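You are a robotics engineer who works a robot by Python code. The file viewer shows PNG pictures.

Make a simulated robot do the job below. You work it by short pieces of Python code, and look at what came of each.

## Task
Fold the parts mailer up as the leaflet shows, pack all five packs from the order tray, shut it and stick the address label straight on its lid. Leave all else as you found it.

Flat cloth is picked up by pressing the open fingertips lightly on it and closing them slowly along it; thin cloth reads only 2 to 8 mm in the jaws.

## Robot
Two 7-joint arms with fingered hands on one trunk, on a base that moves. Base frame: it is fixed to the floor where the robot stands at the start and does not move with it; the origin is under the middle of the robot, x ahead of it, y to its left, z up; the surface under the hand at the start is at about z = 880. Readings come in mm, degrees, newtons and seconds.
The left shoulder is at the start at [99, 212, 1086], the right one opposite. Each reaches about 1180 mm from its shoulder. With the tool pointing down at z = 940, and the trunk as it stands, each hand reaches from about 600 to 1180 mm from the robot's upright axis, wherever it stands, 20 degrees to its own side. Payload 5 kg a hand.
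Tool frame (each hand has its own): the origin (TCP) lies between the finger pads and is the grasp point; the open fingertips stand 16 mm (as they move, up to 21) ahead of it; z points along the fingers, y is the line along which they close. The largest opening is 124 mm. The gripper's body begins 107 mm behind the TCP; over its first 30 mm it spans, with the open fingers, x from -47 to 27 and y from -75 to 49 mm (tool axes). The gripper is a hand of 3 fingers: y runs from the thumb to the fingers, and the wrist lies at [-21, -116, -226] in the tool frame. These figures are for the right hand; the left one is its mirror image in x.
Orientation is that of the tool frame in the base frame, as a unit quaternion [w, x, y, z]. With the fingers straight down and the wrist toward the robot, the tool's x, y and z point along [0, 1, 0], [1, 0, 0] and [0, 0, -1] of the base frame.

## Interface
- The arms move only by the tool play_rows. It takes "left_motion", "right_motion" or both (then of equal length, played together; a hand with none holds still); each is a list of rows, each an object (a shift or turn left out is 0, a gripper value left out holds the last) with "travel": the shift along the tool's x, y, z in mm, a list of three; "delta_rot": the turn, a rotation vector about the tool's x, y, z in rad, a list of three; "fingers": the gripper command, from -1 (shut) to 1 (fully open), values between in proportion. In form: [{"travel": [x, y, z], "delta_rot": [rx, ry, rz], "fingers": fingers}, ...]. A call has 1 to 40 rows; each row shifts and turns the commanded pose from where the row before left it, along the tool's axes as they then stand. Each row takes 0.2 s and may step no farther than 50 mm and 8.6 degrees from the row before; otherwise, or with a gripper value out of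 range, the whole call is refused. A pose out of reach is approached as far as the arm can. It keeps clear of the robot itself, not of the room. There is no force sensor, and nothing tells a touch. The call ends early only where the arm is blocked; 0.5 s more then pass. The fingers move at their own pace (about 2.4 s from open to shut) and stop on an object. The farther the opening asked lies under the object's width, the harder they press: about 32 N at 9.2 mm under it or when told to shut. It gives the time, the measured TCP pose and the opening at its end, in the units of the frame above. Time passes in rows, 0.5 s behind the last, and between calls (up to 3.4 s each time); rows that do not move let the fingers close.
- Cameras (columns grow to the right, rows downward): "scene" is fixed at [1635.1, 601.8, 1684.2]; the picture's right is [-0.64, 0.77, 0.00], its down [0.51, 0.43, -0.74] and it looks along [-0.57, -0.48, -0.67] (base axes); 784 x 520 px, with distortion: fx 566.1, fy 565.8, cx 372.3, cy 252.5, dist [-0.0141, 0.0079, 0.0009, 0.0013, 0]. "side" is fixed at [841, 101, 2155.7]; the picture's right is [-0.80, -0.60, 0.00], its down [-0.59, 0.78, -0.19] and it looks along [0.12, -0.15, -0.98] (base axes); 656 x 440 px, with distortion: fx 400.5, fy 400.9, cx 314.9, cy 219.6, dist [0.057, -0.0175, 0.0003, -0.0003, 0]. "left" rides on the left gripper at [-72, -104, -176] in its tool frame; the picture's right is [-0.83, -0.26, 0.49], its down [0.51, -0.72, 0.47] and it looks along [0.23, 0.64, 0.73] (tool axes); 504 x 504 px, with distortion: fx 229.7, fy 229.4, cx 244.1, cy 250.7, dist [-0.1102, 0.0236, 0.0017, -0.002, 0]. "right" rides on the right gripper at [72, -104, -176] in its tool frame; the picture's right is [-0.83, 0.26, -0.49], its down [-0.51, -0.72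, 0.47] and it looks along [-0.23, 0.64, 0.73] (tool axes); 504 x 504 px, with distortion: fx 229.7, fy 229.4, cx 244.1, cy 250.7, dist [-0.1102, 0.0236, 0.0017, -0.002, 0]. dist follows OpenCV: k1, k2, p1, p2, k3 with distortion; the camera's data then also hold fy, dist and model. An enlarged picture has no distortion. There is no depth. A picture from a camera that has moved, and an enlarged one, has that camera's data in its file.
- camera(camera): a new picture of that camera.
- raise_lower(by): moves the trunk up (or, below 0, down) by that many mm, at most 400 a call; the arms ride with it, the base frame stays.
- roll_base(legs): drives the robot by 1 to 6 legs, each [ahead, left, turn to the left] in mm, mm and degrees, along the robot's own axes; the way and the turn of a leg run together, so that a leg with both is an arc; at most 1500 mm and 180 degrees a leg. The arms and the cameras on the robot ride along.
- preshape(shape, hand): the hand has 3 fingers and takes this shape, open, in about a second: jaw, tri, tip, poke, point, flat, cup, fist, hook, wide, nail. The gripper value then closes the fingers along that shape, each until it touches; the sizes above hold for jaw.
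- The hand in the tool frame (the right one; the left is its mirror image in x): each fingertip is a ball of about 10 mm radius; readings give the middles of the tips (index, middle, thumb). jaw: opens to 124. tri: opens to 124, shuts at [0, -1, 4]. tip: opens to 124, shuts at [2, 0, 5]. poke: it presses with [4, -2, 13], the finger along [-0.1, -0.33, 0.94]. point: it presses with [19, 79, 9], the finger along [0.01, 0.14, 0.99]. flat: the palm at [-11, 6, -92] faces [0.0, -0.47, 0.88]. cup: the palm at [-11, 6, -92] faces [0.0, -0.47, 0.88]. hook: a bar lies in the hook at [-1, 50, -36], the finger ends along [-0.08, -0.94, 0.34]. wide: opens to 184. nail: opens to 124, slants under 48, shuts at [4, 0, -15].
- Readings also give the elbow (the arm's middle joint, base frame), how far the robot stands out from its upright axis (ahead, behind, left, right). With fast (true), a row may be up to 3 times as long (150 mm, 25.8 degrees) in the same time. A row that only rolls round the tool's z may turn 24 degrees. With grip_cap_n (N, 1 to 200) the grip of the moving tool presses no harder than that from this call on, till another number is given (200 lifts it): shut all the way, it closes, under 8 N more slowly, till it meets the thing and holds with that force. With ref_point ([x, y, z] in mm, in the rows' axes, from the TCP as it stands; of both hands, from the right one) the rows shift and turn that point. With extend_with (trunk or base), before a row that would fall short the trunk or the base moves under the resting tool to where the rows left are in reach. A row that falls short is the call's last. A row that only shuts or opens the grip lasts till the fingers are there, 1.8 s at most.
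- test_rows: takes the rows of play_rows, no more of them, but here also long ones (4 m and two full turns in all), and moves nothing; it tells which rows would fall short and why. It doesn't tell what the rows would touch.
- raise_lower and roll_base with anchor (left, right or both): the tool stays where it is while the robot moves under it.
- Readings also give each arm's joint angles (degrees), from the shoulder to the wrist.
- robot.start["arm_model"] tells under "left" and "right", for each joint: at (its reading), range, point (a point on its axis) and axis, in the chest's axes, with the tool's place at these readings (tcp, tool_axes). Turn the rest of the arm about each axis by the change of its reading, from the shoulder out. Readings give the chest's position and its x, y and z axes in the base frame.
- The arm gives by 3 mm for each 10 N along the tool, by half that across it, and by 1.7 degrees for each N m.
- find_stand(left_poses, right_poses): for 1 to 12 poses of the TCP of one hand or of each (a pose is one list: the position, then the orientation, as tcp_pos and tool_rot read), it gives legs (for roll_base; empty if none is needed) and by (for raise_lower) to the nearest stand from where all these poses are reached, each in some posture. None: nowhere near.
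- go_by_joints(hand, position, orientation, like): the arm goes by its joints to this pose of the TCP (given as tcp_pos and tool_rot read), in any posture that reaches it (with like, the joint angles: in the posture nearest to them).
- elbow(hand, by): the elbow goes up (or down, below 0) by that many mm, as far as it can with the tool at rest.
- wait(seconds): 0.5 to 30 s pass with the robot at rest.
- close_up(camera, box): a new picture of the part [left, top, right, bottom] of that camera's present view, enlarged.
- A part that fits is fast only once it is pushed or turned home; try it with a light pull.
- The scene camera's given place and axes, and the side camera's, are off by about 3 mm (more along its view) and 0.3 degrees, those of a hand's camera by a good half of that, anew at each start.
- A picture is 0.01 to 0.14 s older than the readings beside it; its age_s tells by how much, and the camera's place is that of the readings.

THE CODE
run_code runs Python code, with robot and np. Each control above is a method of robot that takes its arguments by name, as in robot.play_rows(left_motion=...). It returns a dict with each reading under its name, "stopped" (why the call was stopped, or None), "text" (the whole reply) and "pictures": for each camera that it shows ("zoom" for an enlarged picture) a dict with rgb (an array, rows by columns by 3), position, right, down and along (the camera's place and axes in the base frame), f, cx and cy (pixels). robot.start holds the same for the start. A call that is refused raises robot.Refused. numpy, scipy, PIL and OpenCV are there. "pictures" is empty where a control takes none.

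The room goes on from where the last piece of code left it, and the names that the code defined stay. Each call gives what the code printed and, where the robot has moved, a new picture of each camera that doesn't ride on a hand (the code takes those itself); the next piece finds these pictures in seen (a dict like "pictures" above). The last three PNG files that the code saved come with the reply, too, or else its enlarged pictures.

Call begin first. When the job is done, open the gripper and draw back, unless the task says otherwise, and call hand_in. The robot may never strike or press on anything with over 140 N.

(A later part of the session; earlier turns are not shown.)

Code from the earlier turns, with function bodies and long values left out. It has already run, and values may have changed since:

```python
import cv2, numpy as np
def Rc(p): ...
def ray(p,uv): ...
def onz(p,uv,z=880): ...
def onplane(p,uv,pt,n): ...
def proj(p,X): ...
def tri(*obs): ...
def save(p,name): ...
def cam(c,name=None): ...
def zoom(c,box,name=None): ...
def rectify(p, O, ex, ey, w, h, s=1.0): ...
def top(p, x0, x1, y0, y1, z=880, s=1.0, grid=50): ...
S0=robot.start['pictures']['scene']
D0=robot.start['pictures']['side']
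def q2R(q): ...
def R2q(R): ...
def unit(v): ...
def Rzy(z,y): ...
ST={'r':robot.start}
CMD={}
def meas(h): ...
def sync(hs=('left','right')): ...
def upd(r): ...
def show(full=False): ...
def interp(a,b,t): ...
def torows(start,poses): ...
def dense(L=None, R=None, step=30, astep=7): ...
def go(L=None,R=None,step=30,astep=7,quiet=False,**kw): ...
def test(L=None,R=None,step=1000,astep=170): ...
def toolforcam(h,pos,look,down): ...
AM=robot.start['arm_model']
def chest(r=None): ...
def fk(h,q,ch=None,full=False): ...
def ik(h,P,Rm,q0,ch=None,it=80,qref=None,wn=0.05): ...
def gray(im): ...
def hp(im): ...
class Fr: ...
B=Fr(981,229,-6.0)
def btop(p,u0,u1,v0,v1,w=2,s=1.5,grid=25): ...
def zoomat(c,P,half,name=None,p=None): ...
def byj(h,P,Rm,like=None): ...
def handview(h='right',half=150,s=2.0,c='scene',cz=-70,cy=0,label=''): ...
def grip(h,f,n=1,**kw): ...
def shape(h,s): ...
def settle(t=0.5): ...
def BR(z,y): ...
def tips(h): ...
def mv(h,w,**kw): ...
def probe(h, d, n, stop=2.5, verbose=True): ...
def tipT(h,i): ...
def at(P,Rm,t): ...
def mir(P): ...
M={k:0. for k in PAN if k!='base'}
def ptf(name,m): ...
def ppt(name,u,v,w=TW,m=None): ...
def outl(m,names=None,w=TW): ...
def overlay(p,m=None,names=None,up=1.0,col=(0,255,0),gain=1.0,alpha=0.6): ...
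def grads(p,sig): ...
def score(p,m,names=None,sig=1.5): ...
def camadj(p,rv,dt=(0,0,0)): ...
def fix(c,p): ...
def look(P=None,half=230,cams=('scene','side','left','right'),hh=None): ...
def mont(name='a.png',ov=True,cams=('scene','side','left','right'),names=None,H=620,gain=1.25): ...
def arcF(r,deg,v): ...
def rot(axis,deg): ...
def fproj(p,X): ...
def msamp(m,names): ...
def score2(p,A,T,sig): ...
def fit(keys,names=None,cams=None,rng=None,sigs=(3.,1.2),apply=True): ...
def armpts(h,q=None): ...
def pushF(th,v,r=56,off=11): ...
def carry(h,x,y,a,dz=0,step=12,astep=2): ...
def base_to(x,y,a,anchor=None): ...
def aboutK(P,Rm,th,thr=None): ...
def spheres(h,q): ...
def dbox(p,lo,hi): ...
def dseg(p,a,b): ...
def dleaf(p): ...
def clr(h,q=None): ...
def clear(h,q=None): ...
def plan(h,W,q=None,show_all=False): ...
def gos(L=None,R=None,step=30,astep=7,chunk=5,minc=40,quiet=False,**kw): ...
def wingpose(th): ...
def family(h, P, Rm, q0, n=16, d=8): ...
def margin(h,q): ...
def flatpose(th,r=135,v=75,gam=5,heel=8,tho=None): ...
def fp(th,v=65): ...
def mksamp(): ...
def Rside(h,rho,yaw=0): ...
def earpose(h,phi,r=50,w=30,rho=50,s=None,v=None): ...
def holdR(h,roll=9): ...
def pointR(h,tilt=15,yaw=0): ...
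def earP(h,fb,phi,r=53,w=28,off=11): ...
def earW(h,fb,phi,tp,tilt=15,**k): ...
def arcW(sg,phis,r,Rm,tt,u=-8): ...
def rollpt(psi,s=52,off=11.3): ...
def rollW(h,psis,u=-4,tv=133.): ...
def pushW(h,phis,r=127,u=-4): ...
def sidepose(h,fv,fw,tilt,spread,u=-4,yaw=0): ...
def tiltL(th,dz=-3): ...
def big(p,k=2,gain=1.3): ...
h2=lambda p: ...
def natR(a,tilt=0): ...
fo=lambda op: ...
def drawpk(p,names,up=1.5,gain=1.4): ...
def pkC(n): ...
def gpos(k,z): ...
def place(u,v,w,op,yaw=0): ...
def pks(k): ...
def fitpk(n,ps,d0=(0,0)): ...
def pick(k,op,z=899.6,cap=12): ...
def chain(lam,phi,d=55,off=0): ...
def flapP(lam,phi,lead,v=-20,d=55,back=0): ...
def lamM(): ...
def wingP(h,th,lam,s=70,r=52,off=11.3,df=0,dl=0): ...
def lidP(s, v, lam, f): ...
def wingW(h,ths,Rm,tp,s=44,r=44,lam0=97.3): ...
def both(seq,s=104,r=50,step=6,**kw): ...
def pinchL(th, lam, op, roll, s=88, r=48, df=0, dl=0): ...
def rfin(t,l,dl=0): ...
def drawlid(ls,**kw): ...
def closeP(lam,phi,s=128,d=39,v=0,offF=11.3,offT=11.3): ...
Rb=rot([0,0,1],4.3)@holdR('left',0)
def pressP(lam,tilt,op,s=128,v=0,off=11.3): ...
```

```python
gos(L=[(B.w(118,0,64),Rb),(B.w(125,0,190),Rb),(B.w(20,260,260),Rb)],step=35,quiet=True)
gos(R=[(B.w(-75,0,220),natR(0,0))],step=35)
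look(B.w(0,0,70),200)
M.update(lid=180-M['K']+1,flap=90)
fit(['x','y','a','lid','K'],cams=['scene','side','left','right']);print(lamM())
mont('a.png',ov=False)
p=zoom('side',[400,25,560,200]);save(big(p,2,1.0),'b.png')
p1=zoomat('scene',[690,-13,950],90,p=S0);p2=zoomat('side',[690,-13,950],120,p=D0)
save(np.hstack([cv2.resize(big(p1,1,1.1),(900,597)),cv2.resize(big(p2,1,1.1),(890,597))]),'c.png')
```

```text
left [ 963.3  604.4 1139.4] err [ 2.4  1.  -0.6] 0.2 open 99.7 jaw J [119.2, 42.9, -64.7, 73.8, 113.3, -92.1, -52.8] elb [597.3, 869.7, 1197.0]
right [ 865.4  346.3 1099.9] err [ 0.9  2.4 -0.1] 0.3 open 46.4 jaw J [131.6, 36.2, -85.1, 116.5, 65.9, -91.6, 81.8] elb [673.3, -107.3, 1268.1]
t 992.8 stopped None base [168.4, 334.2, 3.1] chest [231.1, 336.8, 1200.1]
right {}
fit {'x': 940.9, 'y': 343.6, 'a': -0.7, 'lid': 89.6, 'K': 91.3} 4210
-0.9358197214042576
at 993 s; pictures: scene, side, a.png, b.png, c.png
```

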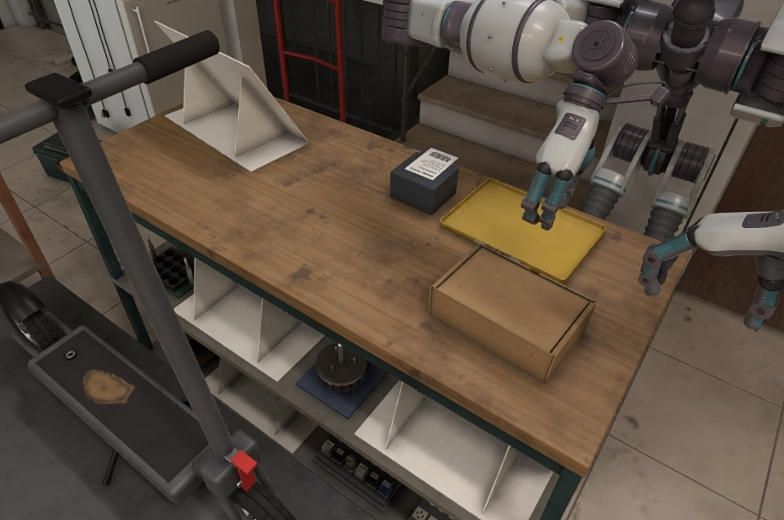

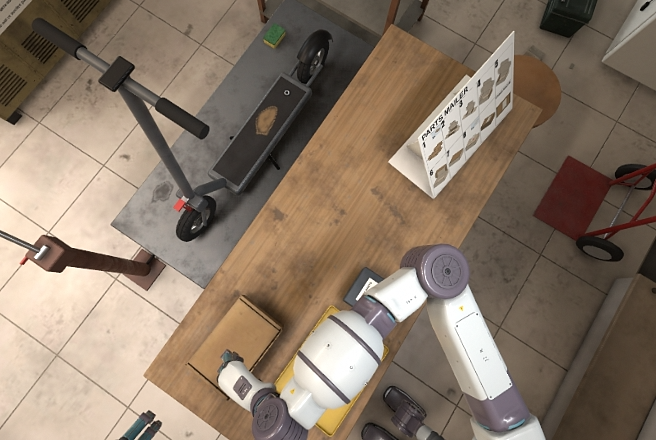

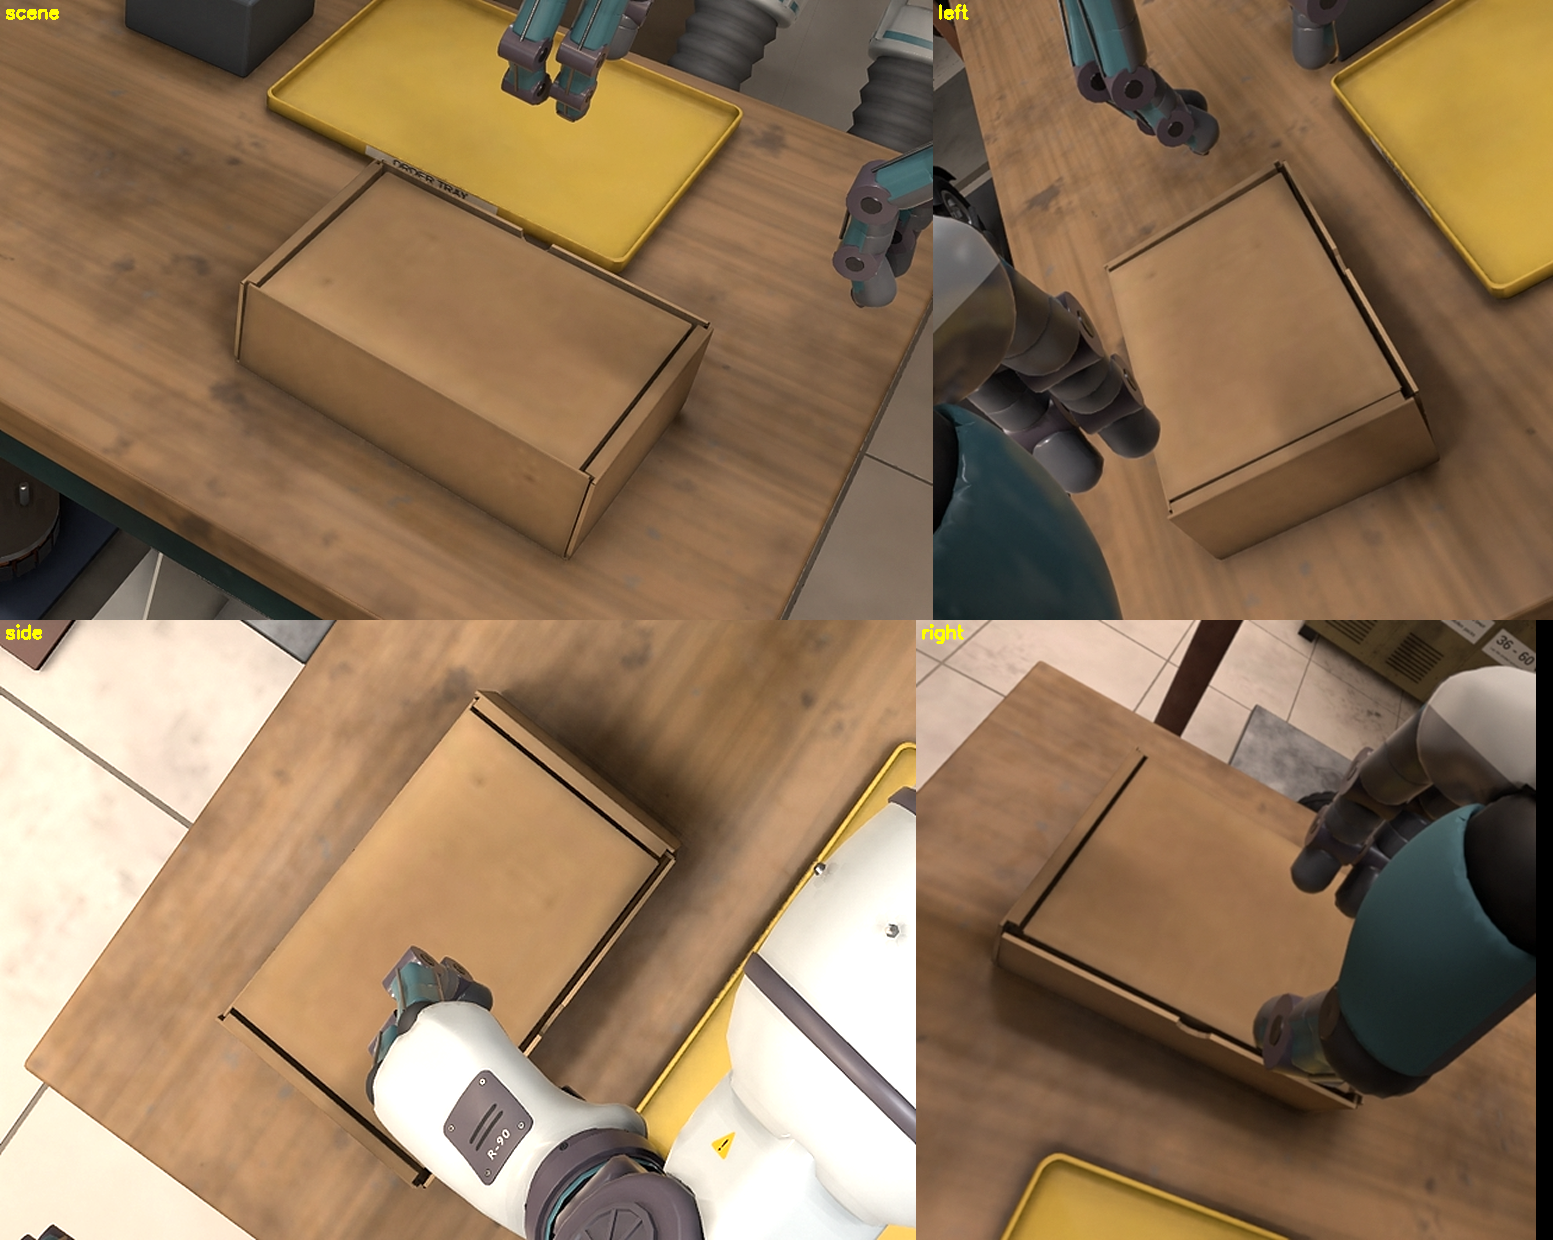

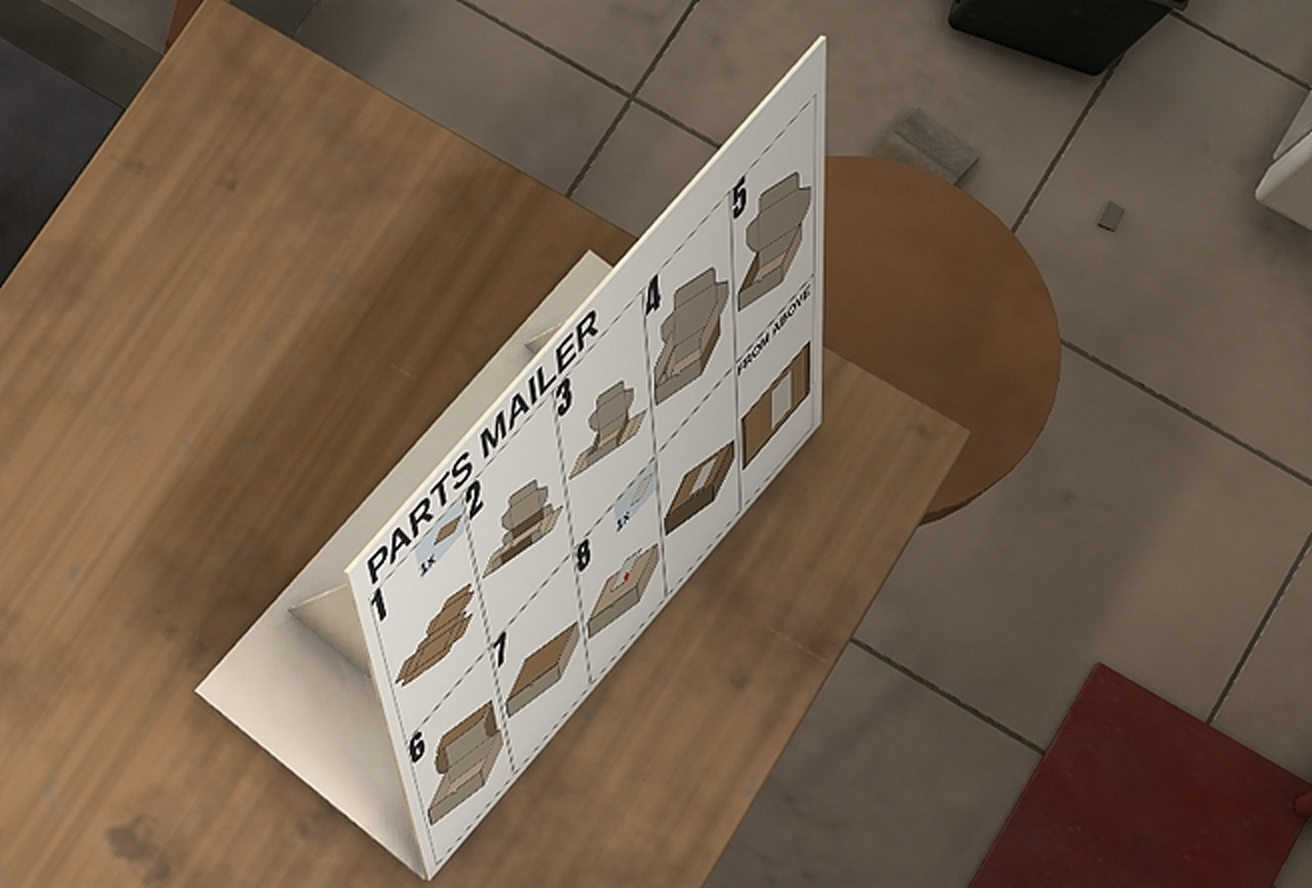

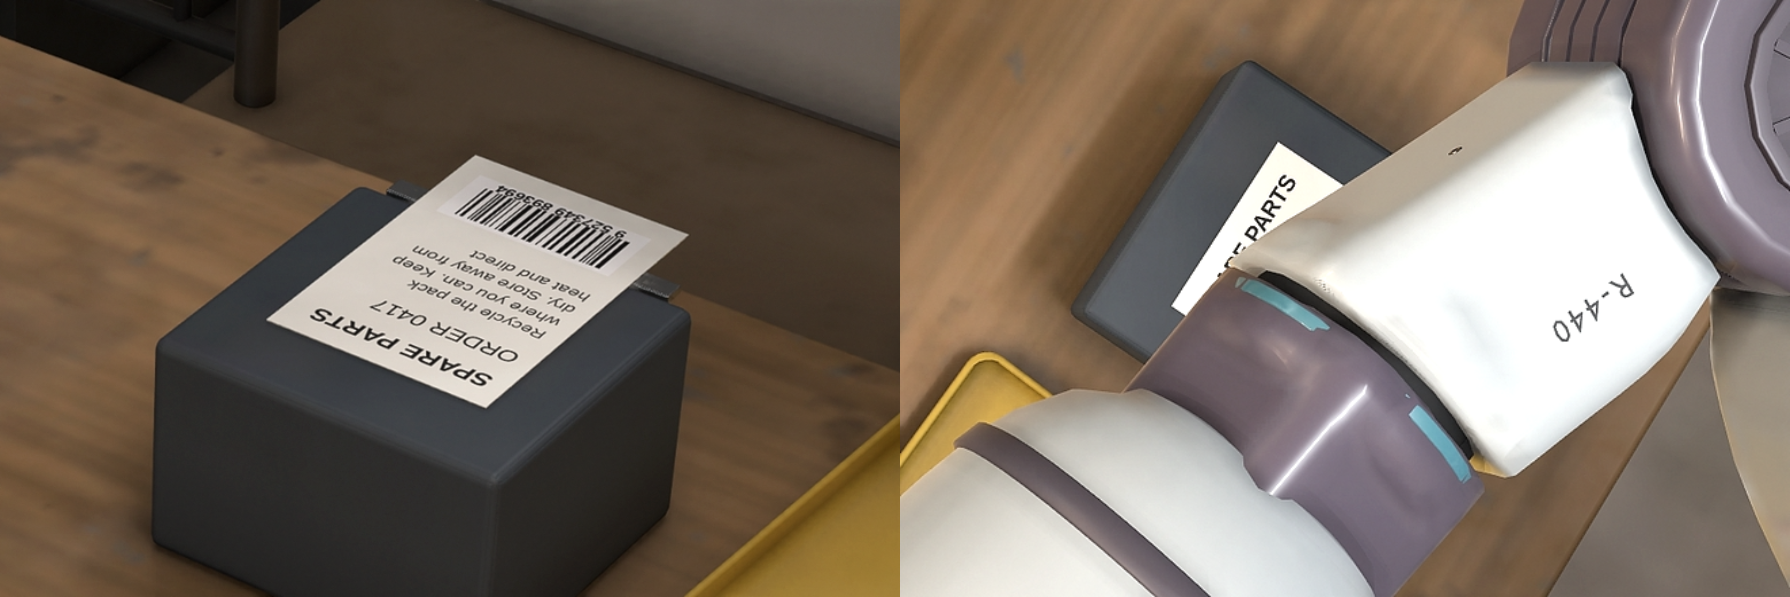

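```python
def upR(beta,yaw=0):
    b=np.radians(beta);return rot([0,0,1],yaw)@Rzy([np.cos(b),0,-np.sin(b)],[0,0,-1])
c0,A0=chest();bx,by,ba=ST['r']['robot x, y, heading']
cl=rot([0,0,1],-ba)@(c0-[bx,by,0]);Al=rot([0,0,1],-ba)@A0
def chAt(x,y,a,dz=0): Rz=rot([0,0,1],a);return (np.array([x,y,dz])+Rz@cl,Rz@Al)
def marg(h,q): rg=np.array(AM[h]['range']);return float(np.min(np.minimum(q-rg[:,0],rg[:,1]-q)))
rng_=np.random.default_rng(0)
def sols(h,P,Rm,ch,n=10):
    rg=np.array(AM[h]['range']);out=[]
    for k in range(n):
        q0=np.array([rng_.uniform(60,140),rng_.uniform(10,70),rng_.uniform(-100,0),rng_.uniform(60,130),rng_.uniform(-150,150),rng_.uniform(-90,90),rng_.uniform(-150,150)])
        q,e,el=ik(h,np.array(P,float),Rm,q0,ch,it=60)
        if e<1: out.append((marg(h,q),q,el))
    out.sort(key=lambda t:-t[0]);return out
for h in('right','left'):
  for (x,y) in((-100,200),(-100,330),(-200,200),(-100,0)):
    ch=chAt(x,y,0)
    s=sols(h,[635,-13,960],upR(8),ch)
    print(h,x,y,'pick',[(round(m),np.round(q).astype(int).tolist(),np.round(el).astype(int).tolist()) for m,q,el in s[:2]])
    s=sols(h,[900,323,995],upR(22),ch)
    print(h,x,y,'lay ',[(round(m),np.round(q).astype(int).tolist(),np.round(el).astype(int).tolist()) for m,q,el in s[:2]])
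print(onz(S0,(435,150),0),onz(S0,(520,175),0),onz(S0,(415,140),0))
```

```text
right -100 200 pick [(14, [104, 58, -84, 130, 35, -77, -103], [253, -399, 1114]), (14, [101, 57, -80, 130, 35, -78, -105], [251, -398, 1099])]
right -100 200 lay  [(26, [119, 3, -87, 59, 60, -75, -121], [459, -2, 1175]), (26, [123, 3, -96, 59, -112, 70, 62], [458, -2, 1210])]
right -100 330 pick [(16, [83, 71, -60, 128, 40, -67, -120], [137, -325, 1092]), (16, [-16, 122, 25, 128, 34, -44, -85], [195, -280, 1349])]
right -100 330 lay  [(40, [120, 17, -90, 72, 63, -73, -122], [446, 8, 1186]), (40, [122, 17, -93, 72, 66, -71, -121], [446, 8, 1200])]
right -200 200 pick [(29, [109, 52, -86, 115, 39, -70, -109], [195, -368, 1125]), (24, [112, 52, -90, 115, -140, 69, 73], [197, -368, 1141])]
right -200 200 lay  []
right -100 0 pick [(22, [119, 31, -100, 122, 38, -86, -83], [407, -429, 1172]), (22, [119, 31, -99, 122, 38, -86, -83], [407, -429, 1171])]
right -100 0 lay  []
left -100 200 pick [(26, [121, 3, -100, 102, 44, -89, -76], [460, 400, 1186]), (26, [121, 3, -100, 102, 44, -89, -76], [460, 400, 1185])]
left -100 200 lay  [(46, [122, 29, -92, 78, -113, 69, 54], [417, 611, 1197]), (46, [122, 29, -92, 78, -113, 69, 54], [417, 611, 1196])]
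left -100 330 pick [(11, [117, -12, -97, 84, 42, -90, -81], [440, 406, 1155]), (9, [126, -14, -105, 84, -128, 83, 105], [436, 394, 1220])]
left -100 330 lay  [(40, [122, 17, -92, 71, -115, 72, 59], [450, 641, 1196]), (40, [119, 17, -88, 71, 63, -73, -122], [450, 641, 1181])]
left -200 200 pick [(26, [114, 3, -93, 88, 39, -84, -91], [357, 402, 1135]), (26, [116, 3, -94, 88, 40, -83, -90], [358, 401, 1147])]
left -200 200 lay  [(41, [120, 18, -90, 51, -109, 65, 38], [348, 519, 1188]), (41, [120, 18, -90, 51, -109, 65, 38], [348, 519, 1188])]
left -100 0 pick [(23, [111, 29, -91, 121, 35, -91, -88], [412, 408, 1116]), (23, [113, 29, -93, 121, 36, -90, -86], [414, 408, 1130])]
left -100 0 lay  [(50, [120, 44, -89, 78, -109, 65, 38], [348, 519, 1184]), (50, [119, 44, -88, 78, -109, 65, 38], [348, 519, 1183])]
[-689.6 -877.3    0. ] [-773.  -391.6    0. ] [ -704.8 -1027.2     0. ]
at 993 s; pictures: none, as the robot has not moved
```

```python
base_to(-160,190,0)
ok=byj('right',[470,-13,1120],upR(12),like=[115,50,-86,125,39,-75,-107])
print(clr('right'),clr('left'))
p=cam('right');save(big(p,2,1.2),'a.png')
```

```text
left [ 681.1  431.7 1138.1] err [0. 0. 0.] 0.0 open 99.7 jaw J [119.3, 42.8, -64.7, 73.8, 113.3, -92.1, -52.8] elb [326.3, 718.3, 1198.2]
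right [ 570.4  180.9 1099.1] err [0. 0. 0.] 0.0 open 46.4 jaw J [131.5, 36.1, -85.0, 116.3, 66.3, -91.6, 81.8] elb [354.0, -261.7, 1269.9]
t 999.3 stopped stopped in leg 1: the robot was blocked (the scanner: something stands in the base's way); the commanded pose is now the measured one base [-124.5, 203.6, -0.1] chest [-63.6, 204.4, 1200.1]
REFUSED it found no way there; nothing moved
{'table': (318, 'wrist'), 'disp': (275, 'wrist'), 'tray': (289, 'wrist'), 'leaf': (464, 'elbow'), 'scoot': (665, 'wrist')} {'table': (330, 'fore'), 'disp': (495, 'wrist'), 'tray': (339, 'wrist'), 'leaf': (858, 'wrist'), 'scoot': (658, 'wrist')}
at 999 s; pictures: scene, side, a.png
```

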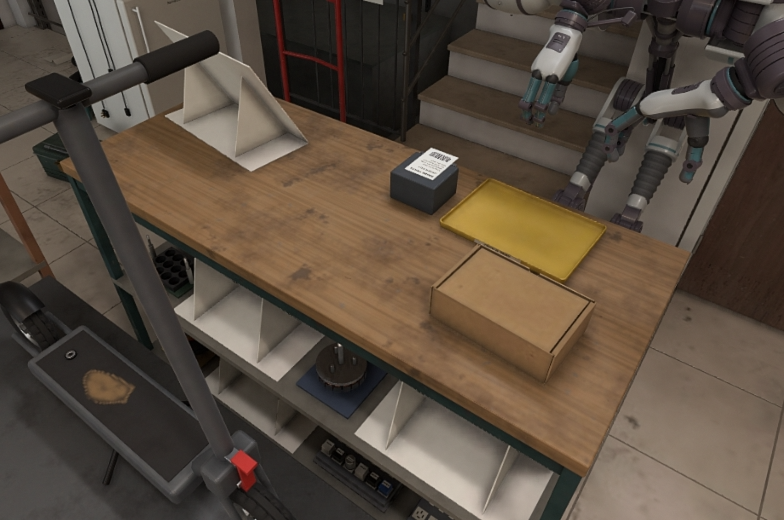

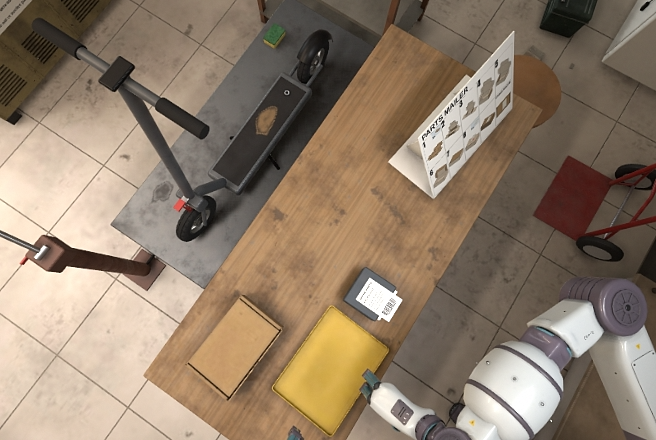

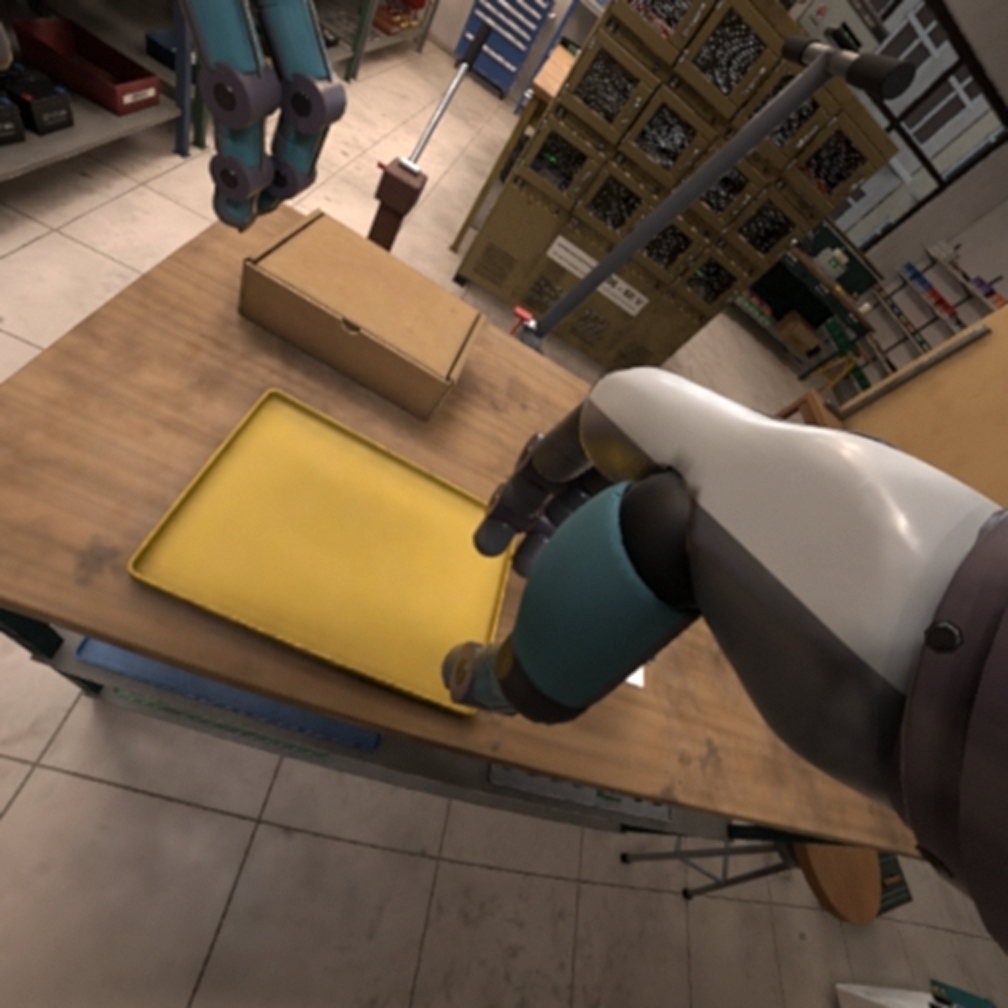

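```python
p1=fix('scene',zoomat('scene',[690,-13,950],90,p=S0));p2=fix('side',zoomat('side',[690,-13,950],115,p=D0))
save(big(p1,2,1.1),'a.png');save(big(p2,2,1.0),'b.png')
W=[([620,80,1130],natR(45,10)),([620,20,1130],Rzy([0.6,0,-0.8],[0,1,0])),([600,-13,1100],upR(14))]
for i in range(1,4): plan('right',W[:i])
```

```text
plan right err 0.0 endq [124.8  54.6 -77.5 109.3  88.3 -58.   12.5] elbow [ 257.9 -377.1 1219.6] {}
plan right err 0.0 endq [121.8  61.3 -74.5 112.6  96.3 -54.7 -50.3] elbow [ 213.4 -410.4 1204.7] {}
plan right err 0.0 endq [ 130.3   58.4  -90.1  129.    62.   -80.5 -107.1] elbow [ 230.8 -396.  1237.2] {}
at 999 s; pictures: a.png, b.png
```

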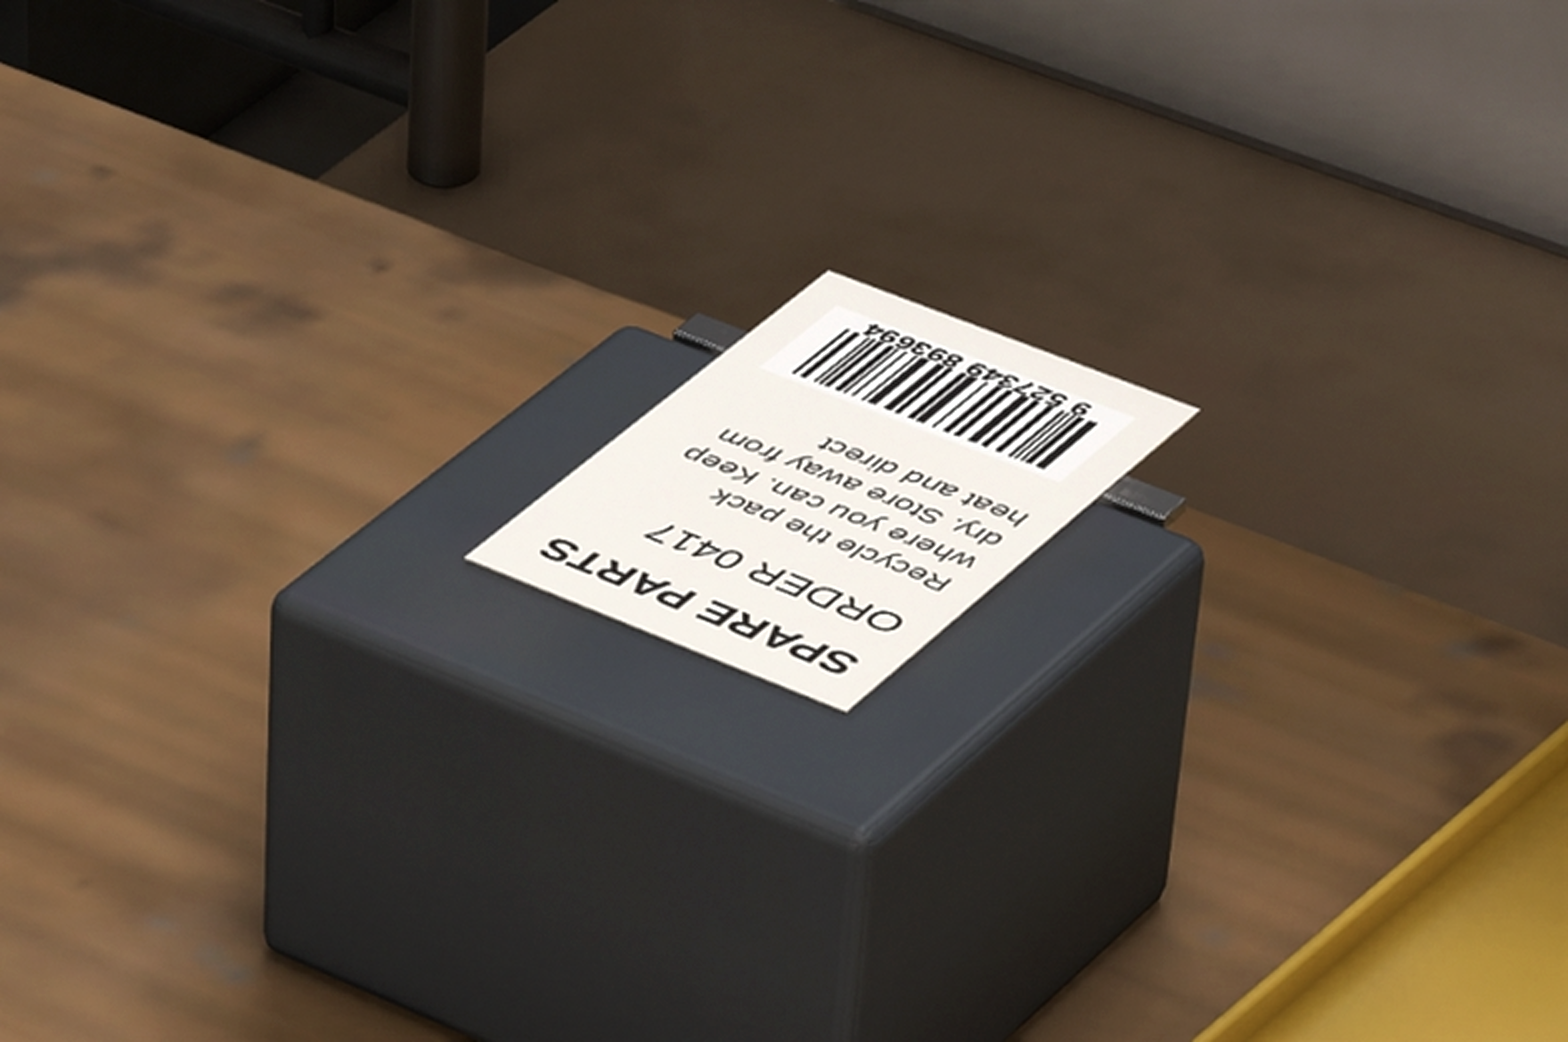

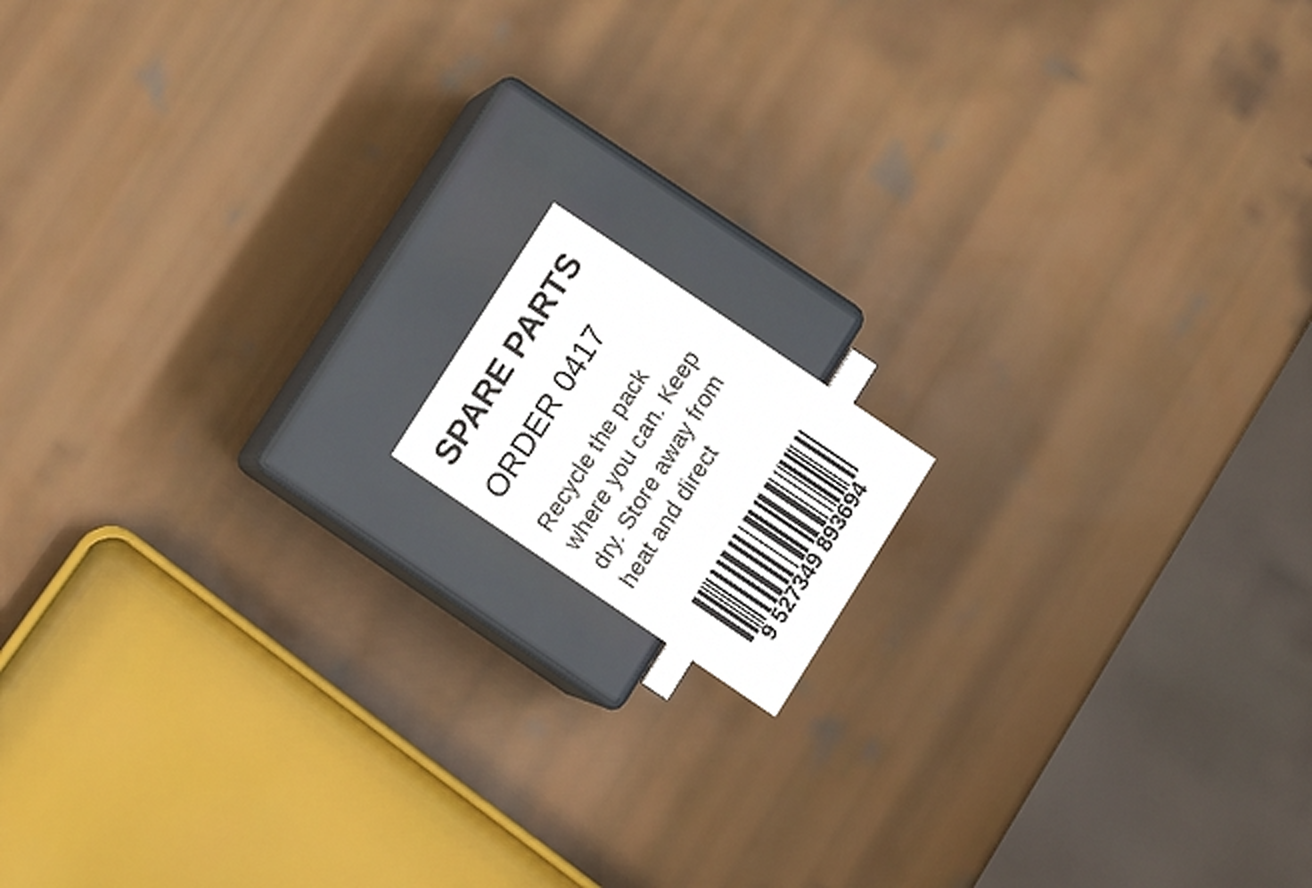

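```python
prs={'farR':((463,559),(554,202)),'farL':((848,713),(391,454)),'nearL':((1201,409),(775,717)),'nearR':((828,269),(936,457)),'barL':((1185,497),(668,700)),'barR':((695,314),(877,366))}
LC={}
for k,(a,b) in prs.items():
    X,e=tri((p1,h2(a)),(p2,h2(b)));LC[k]=X;print(k,X,e)
ax=(LC['farR']+LC['farL']-LC['nearL']-LC['nearR'])/2;print('len',np.linalg.norm(ax),'yaw',np.degrees(np.arctan2(ax[1],ax[0])),'wid',np.linalg.norm(LC['farR']-LC['farL']),np.linalg.norm(LC['nearR']-LC['nearL']))
W=[([620,80,1130],natR(45,10),fo(14)),([620,20,1130],Rzy([0.6,0,-0.8],[0,1,0])),([600,-13,1100],upR(14))]
gos(R=W,step=30,astep=8)
p=cam('right');save(big(p,2,1.2),'a.png')
```

```text
farR [750.3 -45.8 959.3] [1.3, 1.3]
farL [746.2  30.1 959.5] [1.5, 1.5]
nearL [632.7  24.  959.8] [1.3, 1.3]
nearR [636.9 -52.  959.8] [1.5, 1.5]
barL [656.1  36.5 958.9] [1.2, 1.2]
barR [661.6 -62.2 958.3] [1.0, 1.0]
len 113.60588182015488 yaw 3.099584294355907 wid 76.00601304800553 76.13369306994409
left [ 681.   432.4 1139.3] err [-0.1  0.7  1.2] 0.0 open 99.7 jaw J [119.4, 42.6, -63.7, 73.7, 112.9, -92.8, -52.4] elb [328.4, 717.5, 1193.3]
right [ 599.4  -12.7 1101.1] err [-0.6  0.3  1.1] 0.3 open 13.2 jaw J [129.6, 58.2, -88.2, 129.1, 62.2, -81.8, -107.5] elb [232.7, -396.5, 1231.5]
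t 1008.3 stopped None base [-124.5, 203.6, -0.1] chest [-63.5, 201.7, 1194.9]
right {}
at 1008 s; pictures: scene, side, a.png
```

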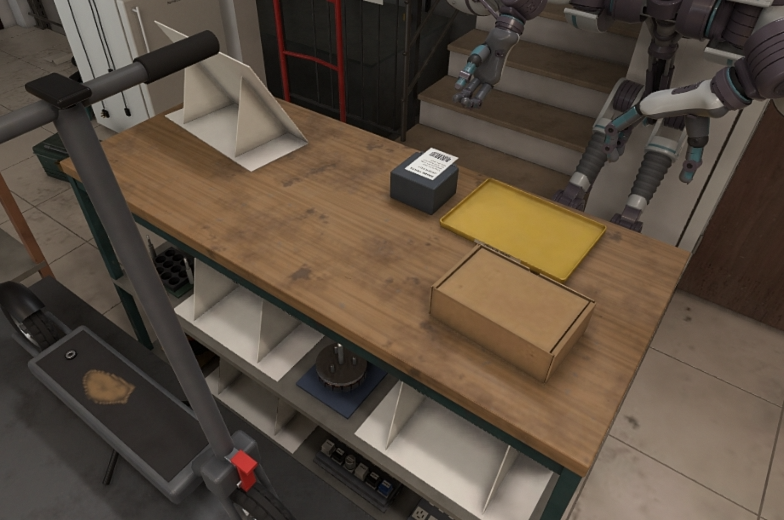

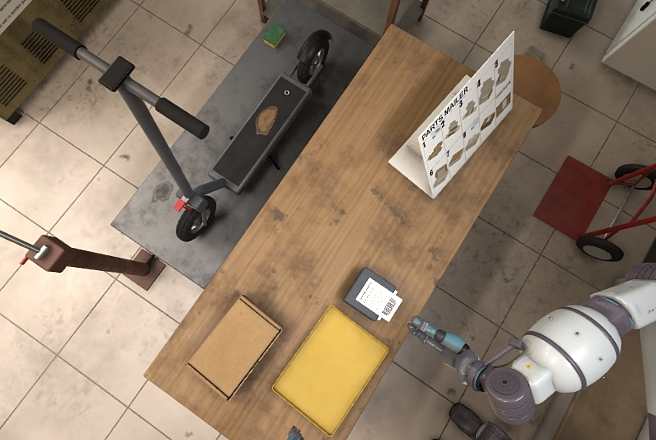

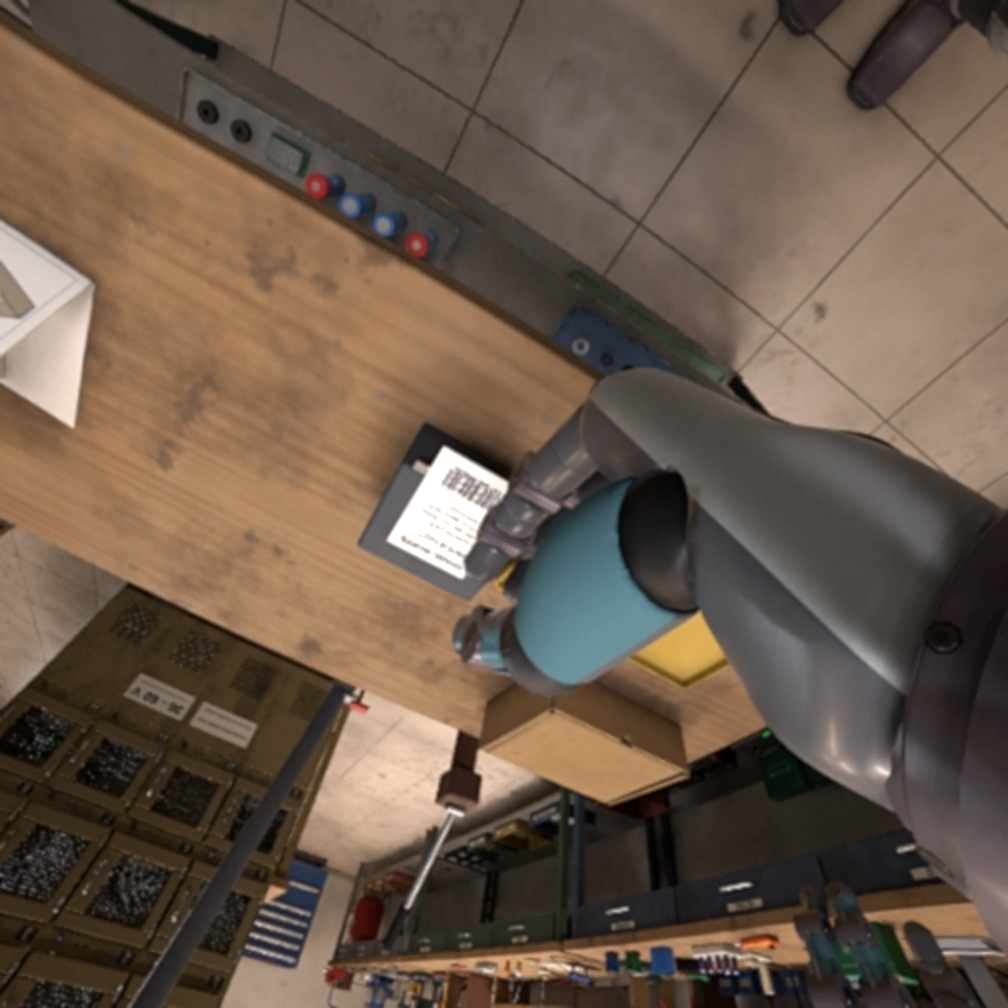

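```python
P,Rm=meas('right')
pl=fix('left',zoomat('left',P+Rm@[0,10,-50],130))
ps=fix('scene',zoomat('scene',P+Rm@[0,10,-50],130,p=S0))
def prof(p,P,Rm,x=-16,s=4):
    im=rectify(p,P+Rm@[x,-90,-160],Rm[:,2],Rm[:,1],200,190,s).copy();im=np.clip(im*1.4,0,255).astype(np.uint8);ov=im.copy()
    for z in range(-160,41,20): cv2.line(ov,(int((z+160)*s),0),(int((z+160)*s),2000),(0,255,255),1);cv2.putText(im,str(z),(int((z+160)*s)+2,12),0,0.4,(255,255,255),1)
    for y in range(-80,101,20): cv2.line(ov,(0,int((y+90)*s)),(2000,int((y+90)*s)),(0,255,255),1);cv2.putText(im,str(y),(2,int((y+90)*s)-2),0,0.4,(255,255,255),1)
    return cv2.addWeighted(im,0.75,ov,0.25,0)
save(np.hstack([prof(pl,P,Rm),prof(ps,P,Rm)]),'a.png');print(ST['r']['right_fingertips'])
```

```text
[[6.8, 16.4, 4.9], [-16.3, 17.5, 4.7], [-0.3, -18.3, 4.2]]
at 1008 s; pictures: a.png
```

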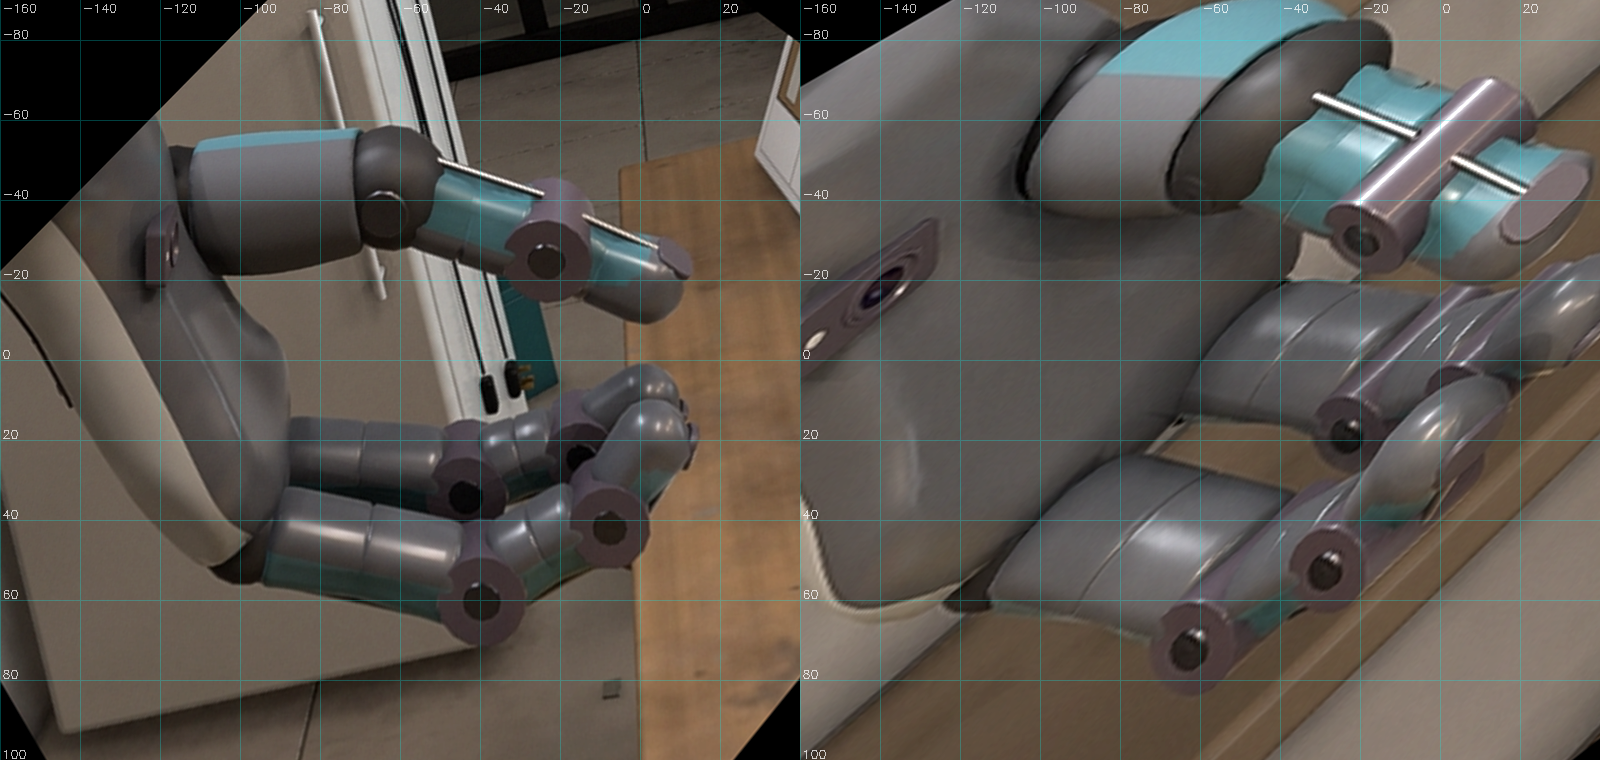

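```python
lyaw=3.1;ld=rot([0,0,1],lyaw)@np.array([1.,0,0]);ln=(LC['nearL']+LC['nearR'])/2+[-3,-2,-2]
def labP(s,dz=0,beta=2): return at(ln+ld*s+[0,0,dz],upR(beta,lyaw),[-2,-0.5,4.5])
W=[labP(-35,60,6),labP(-28,18,2)]
plan('right',W+[labP(13,0)])
gos(R=W,step=25)
P,Rm=meas('right')
pr=fix('right',zoomat('right',ln+ld*50,120))
im=big(pr,2,0.9)
for k in LC:
    uv=(proj(pr,LC[k])[0]+.5)*2-.5;cv2.circle(im,tuple(int(t) for t in uv),4,(255,0,0),1)
save(im,'a.png')
```

```text
plan right err 0.0 endq [114.2  59.1 -96.8 127.   28.9 -66.2 -99.4] elbow [ 227.4 -402.3 1147.9] {'table': (101, 'wrist'), 'disp': (95, 'wrist'), 'tray': (103, 'wrist')}
left [ 681.1  432.4 1139.1] err [0.  0.7 1. ] 0.0 open 99.7 jaw J [119.7, 42.7, -64.0, 73.7, 113.1, -92.7, -52.4] elb [326.4, 714.8, 1189.8]
right [599.1 -19.  973.1] err [-0.3  0.8 -2.3] 0.4 open 13.2 jaw J [114.5, 62.1, -95.9, 133.3, 29.3, -69.5, -98.4] elb [204.2, -416.2, 1151.2]
t 1010.9 stopped None base [-124.5, 203.6, -0.1] chest [-61.9, 203.5, 1194.4]
right {'table': (132, 'wrist'), 'disp': (138, 'wrist'), 'tray': (134, 'wrist')}
at 1011 s; pictures: scene, side, a.png
```

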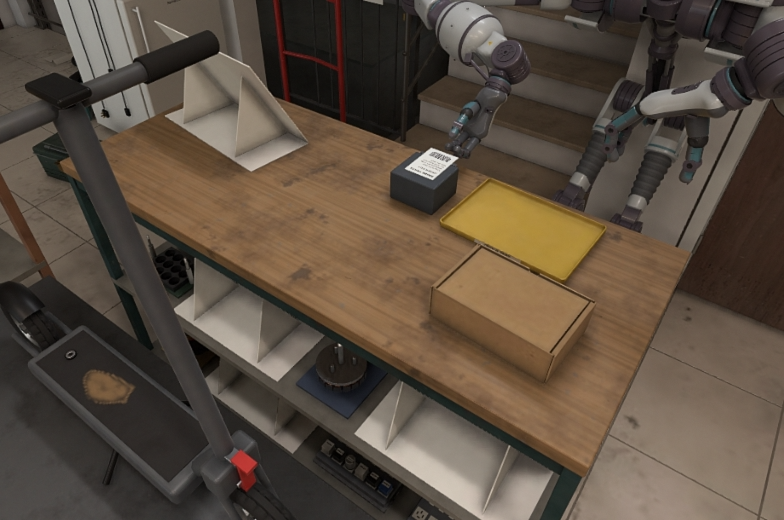

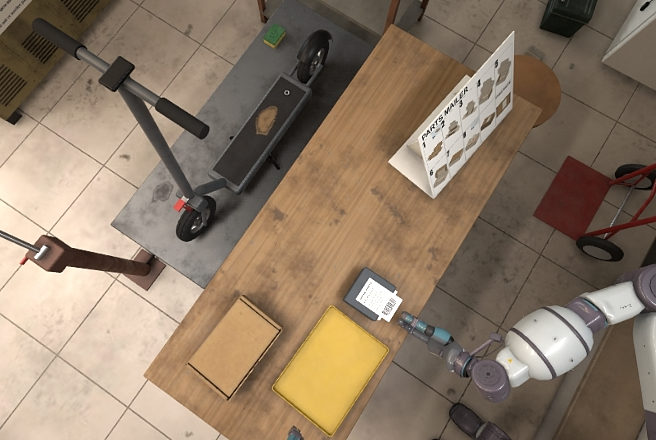

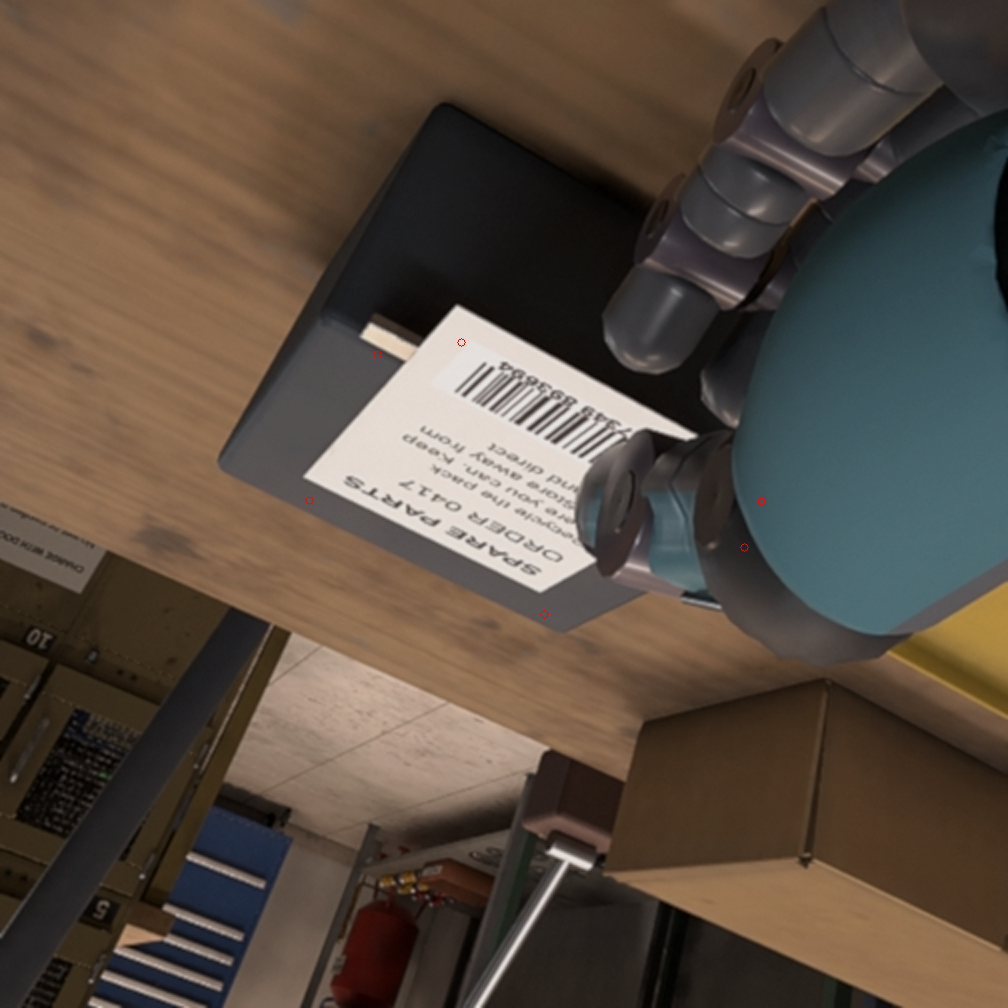

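```python
from scipy.optimize import least_squares
obs={'nearR':(456,304),'farR':(304,478),'farL':(541,592)}
r_=least_squares(lambda d:np.concatenate([proj(pr,LC[k]+d)[0]-h2(o) for k,o in obs.items()]),[0,0,0]);print(r_.x,r_.fun)
T=tips('right');print(T)
q1=fix('scene',zoomat('scene',[630,-15,965],60,p=S0));q2=fix('side',zoomat('side',[625,-15,965],80,p=D0));q3=fix('left',zoomat('left',[630,-15,955],110))
ims=[]
for q in(q1,q2,q3):
    k=600/q['rgb'].shape[0];im=big(q,k,1.3)
    for t in T:
        uv=(proj(q,t)[0]+.5)*k-.5;rr=10*q['f']*k/((t-q['position'])@q['along']);cv2.circle(im,tuple(int(x) for x in uv),int(rr),(0,255,0),1)
    for kk in LC:
        uv=(proj(q,LC[kk])[0]+.5)*k-.5;cv2.circle(im,tuple(int(t) for t in uv),4,(255,0,0),1)
    ims.append(im)
save(np.hstack(ims[:2]),'a.png');save(ims[2],'b.png')
```

```text
[-7.2 -5.8 -2.5] [-0.1  0.6 -0.5 -1.1  0.6  0.3]
[[603.7 -25.5 956.5]
 [602.7  -2.5 957. ]
 [604.  -18.6 991.2]]
at 1011 s; pictures: a.png, b.png
```

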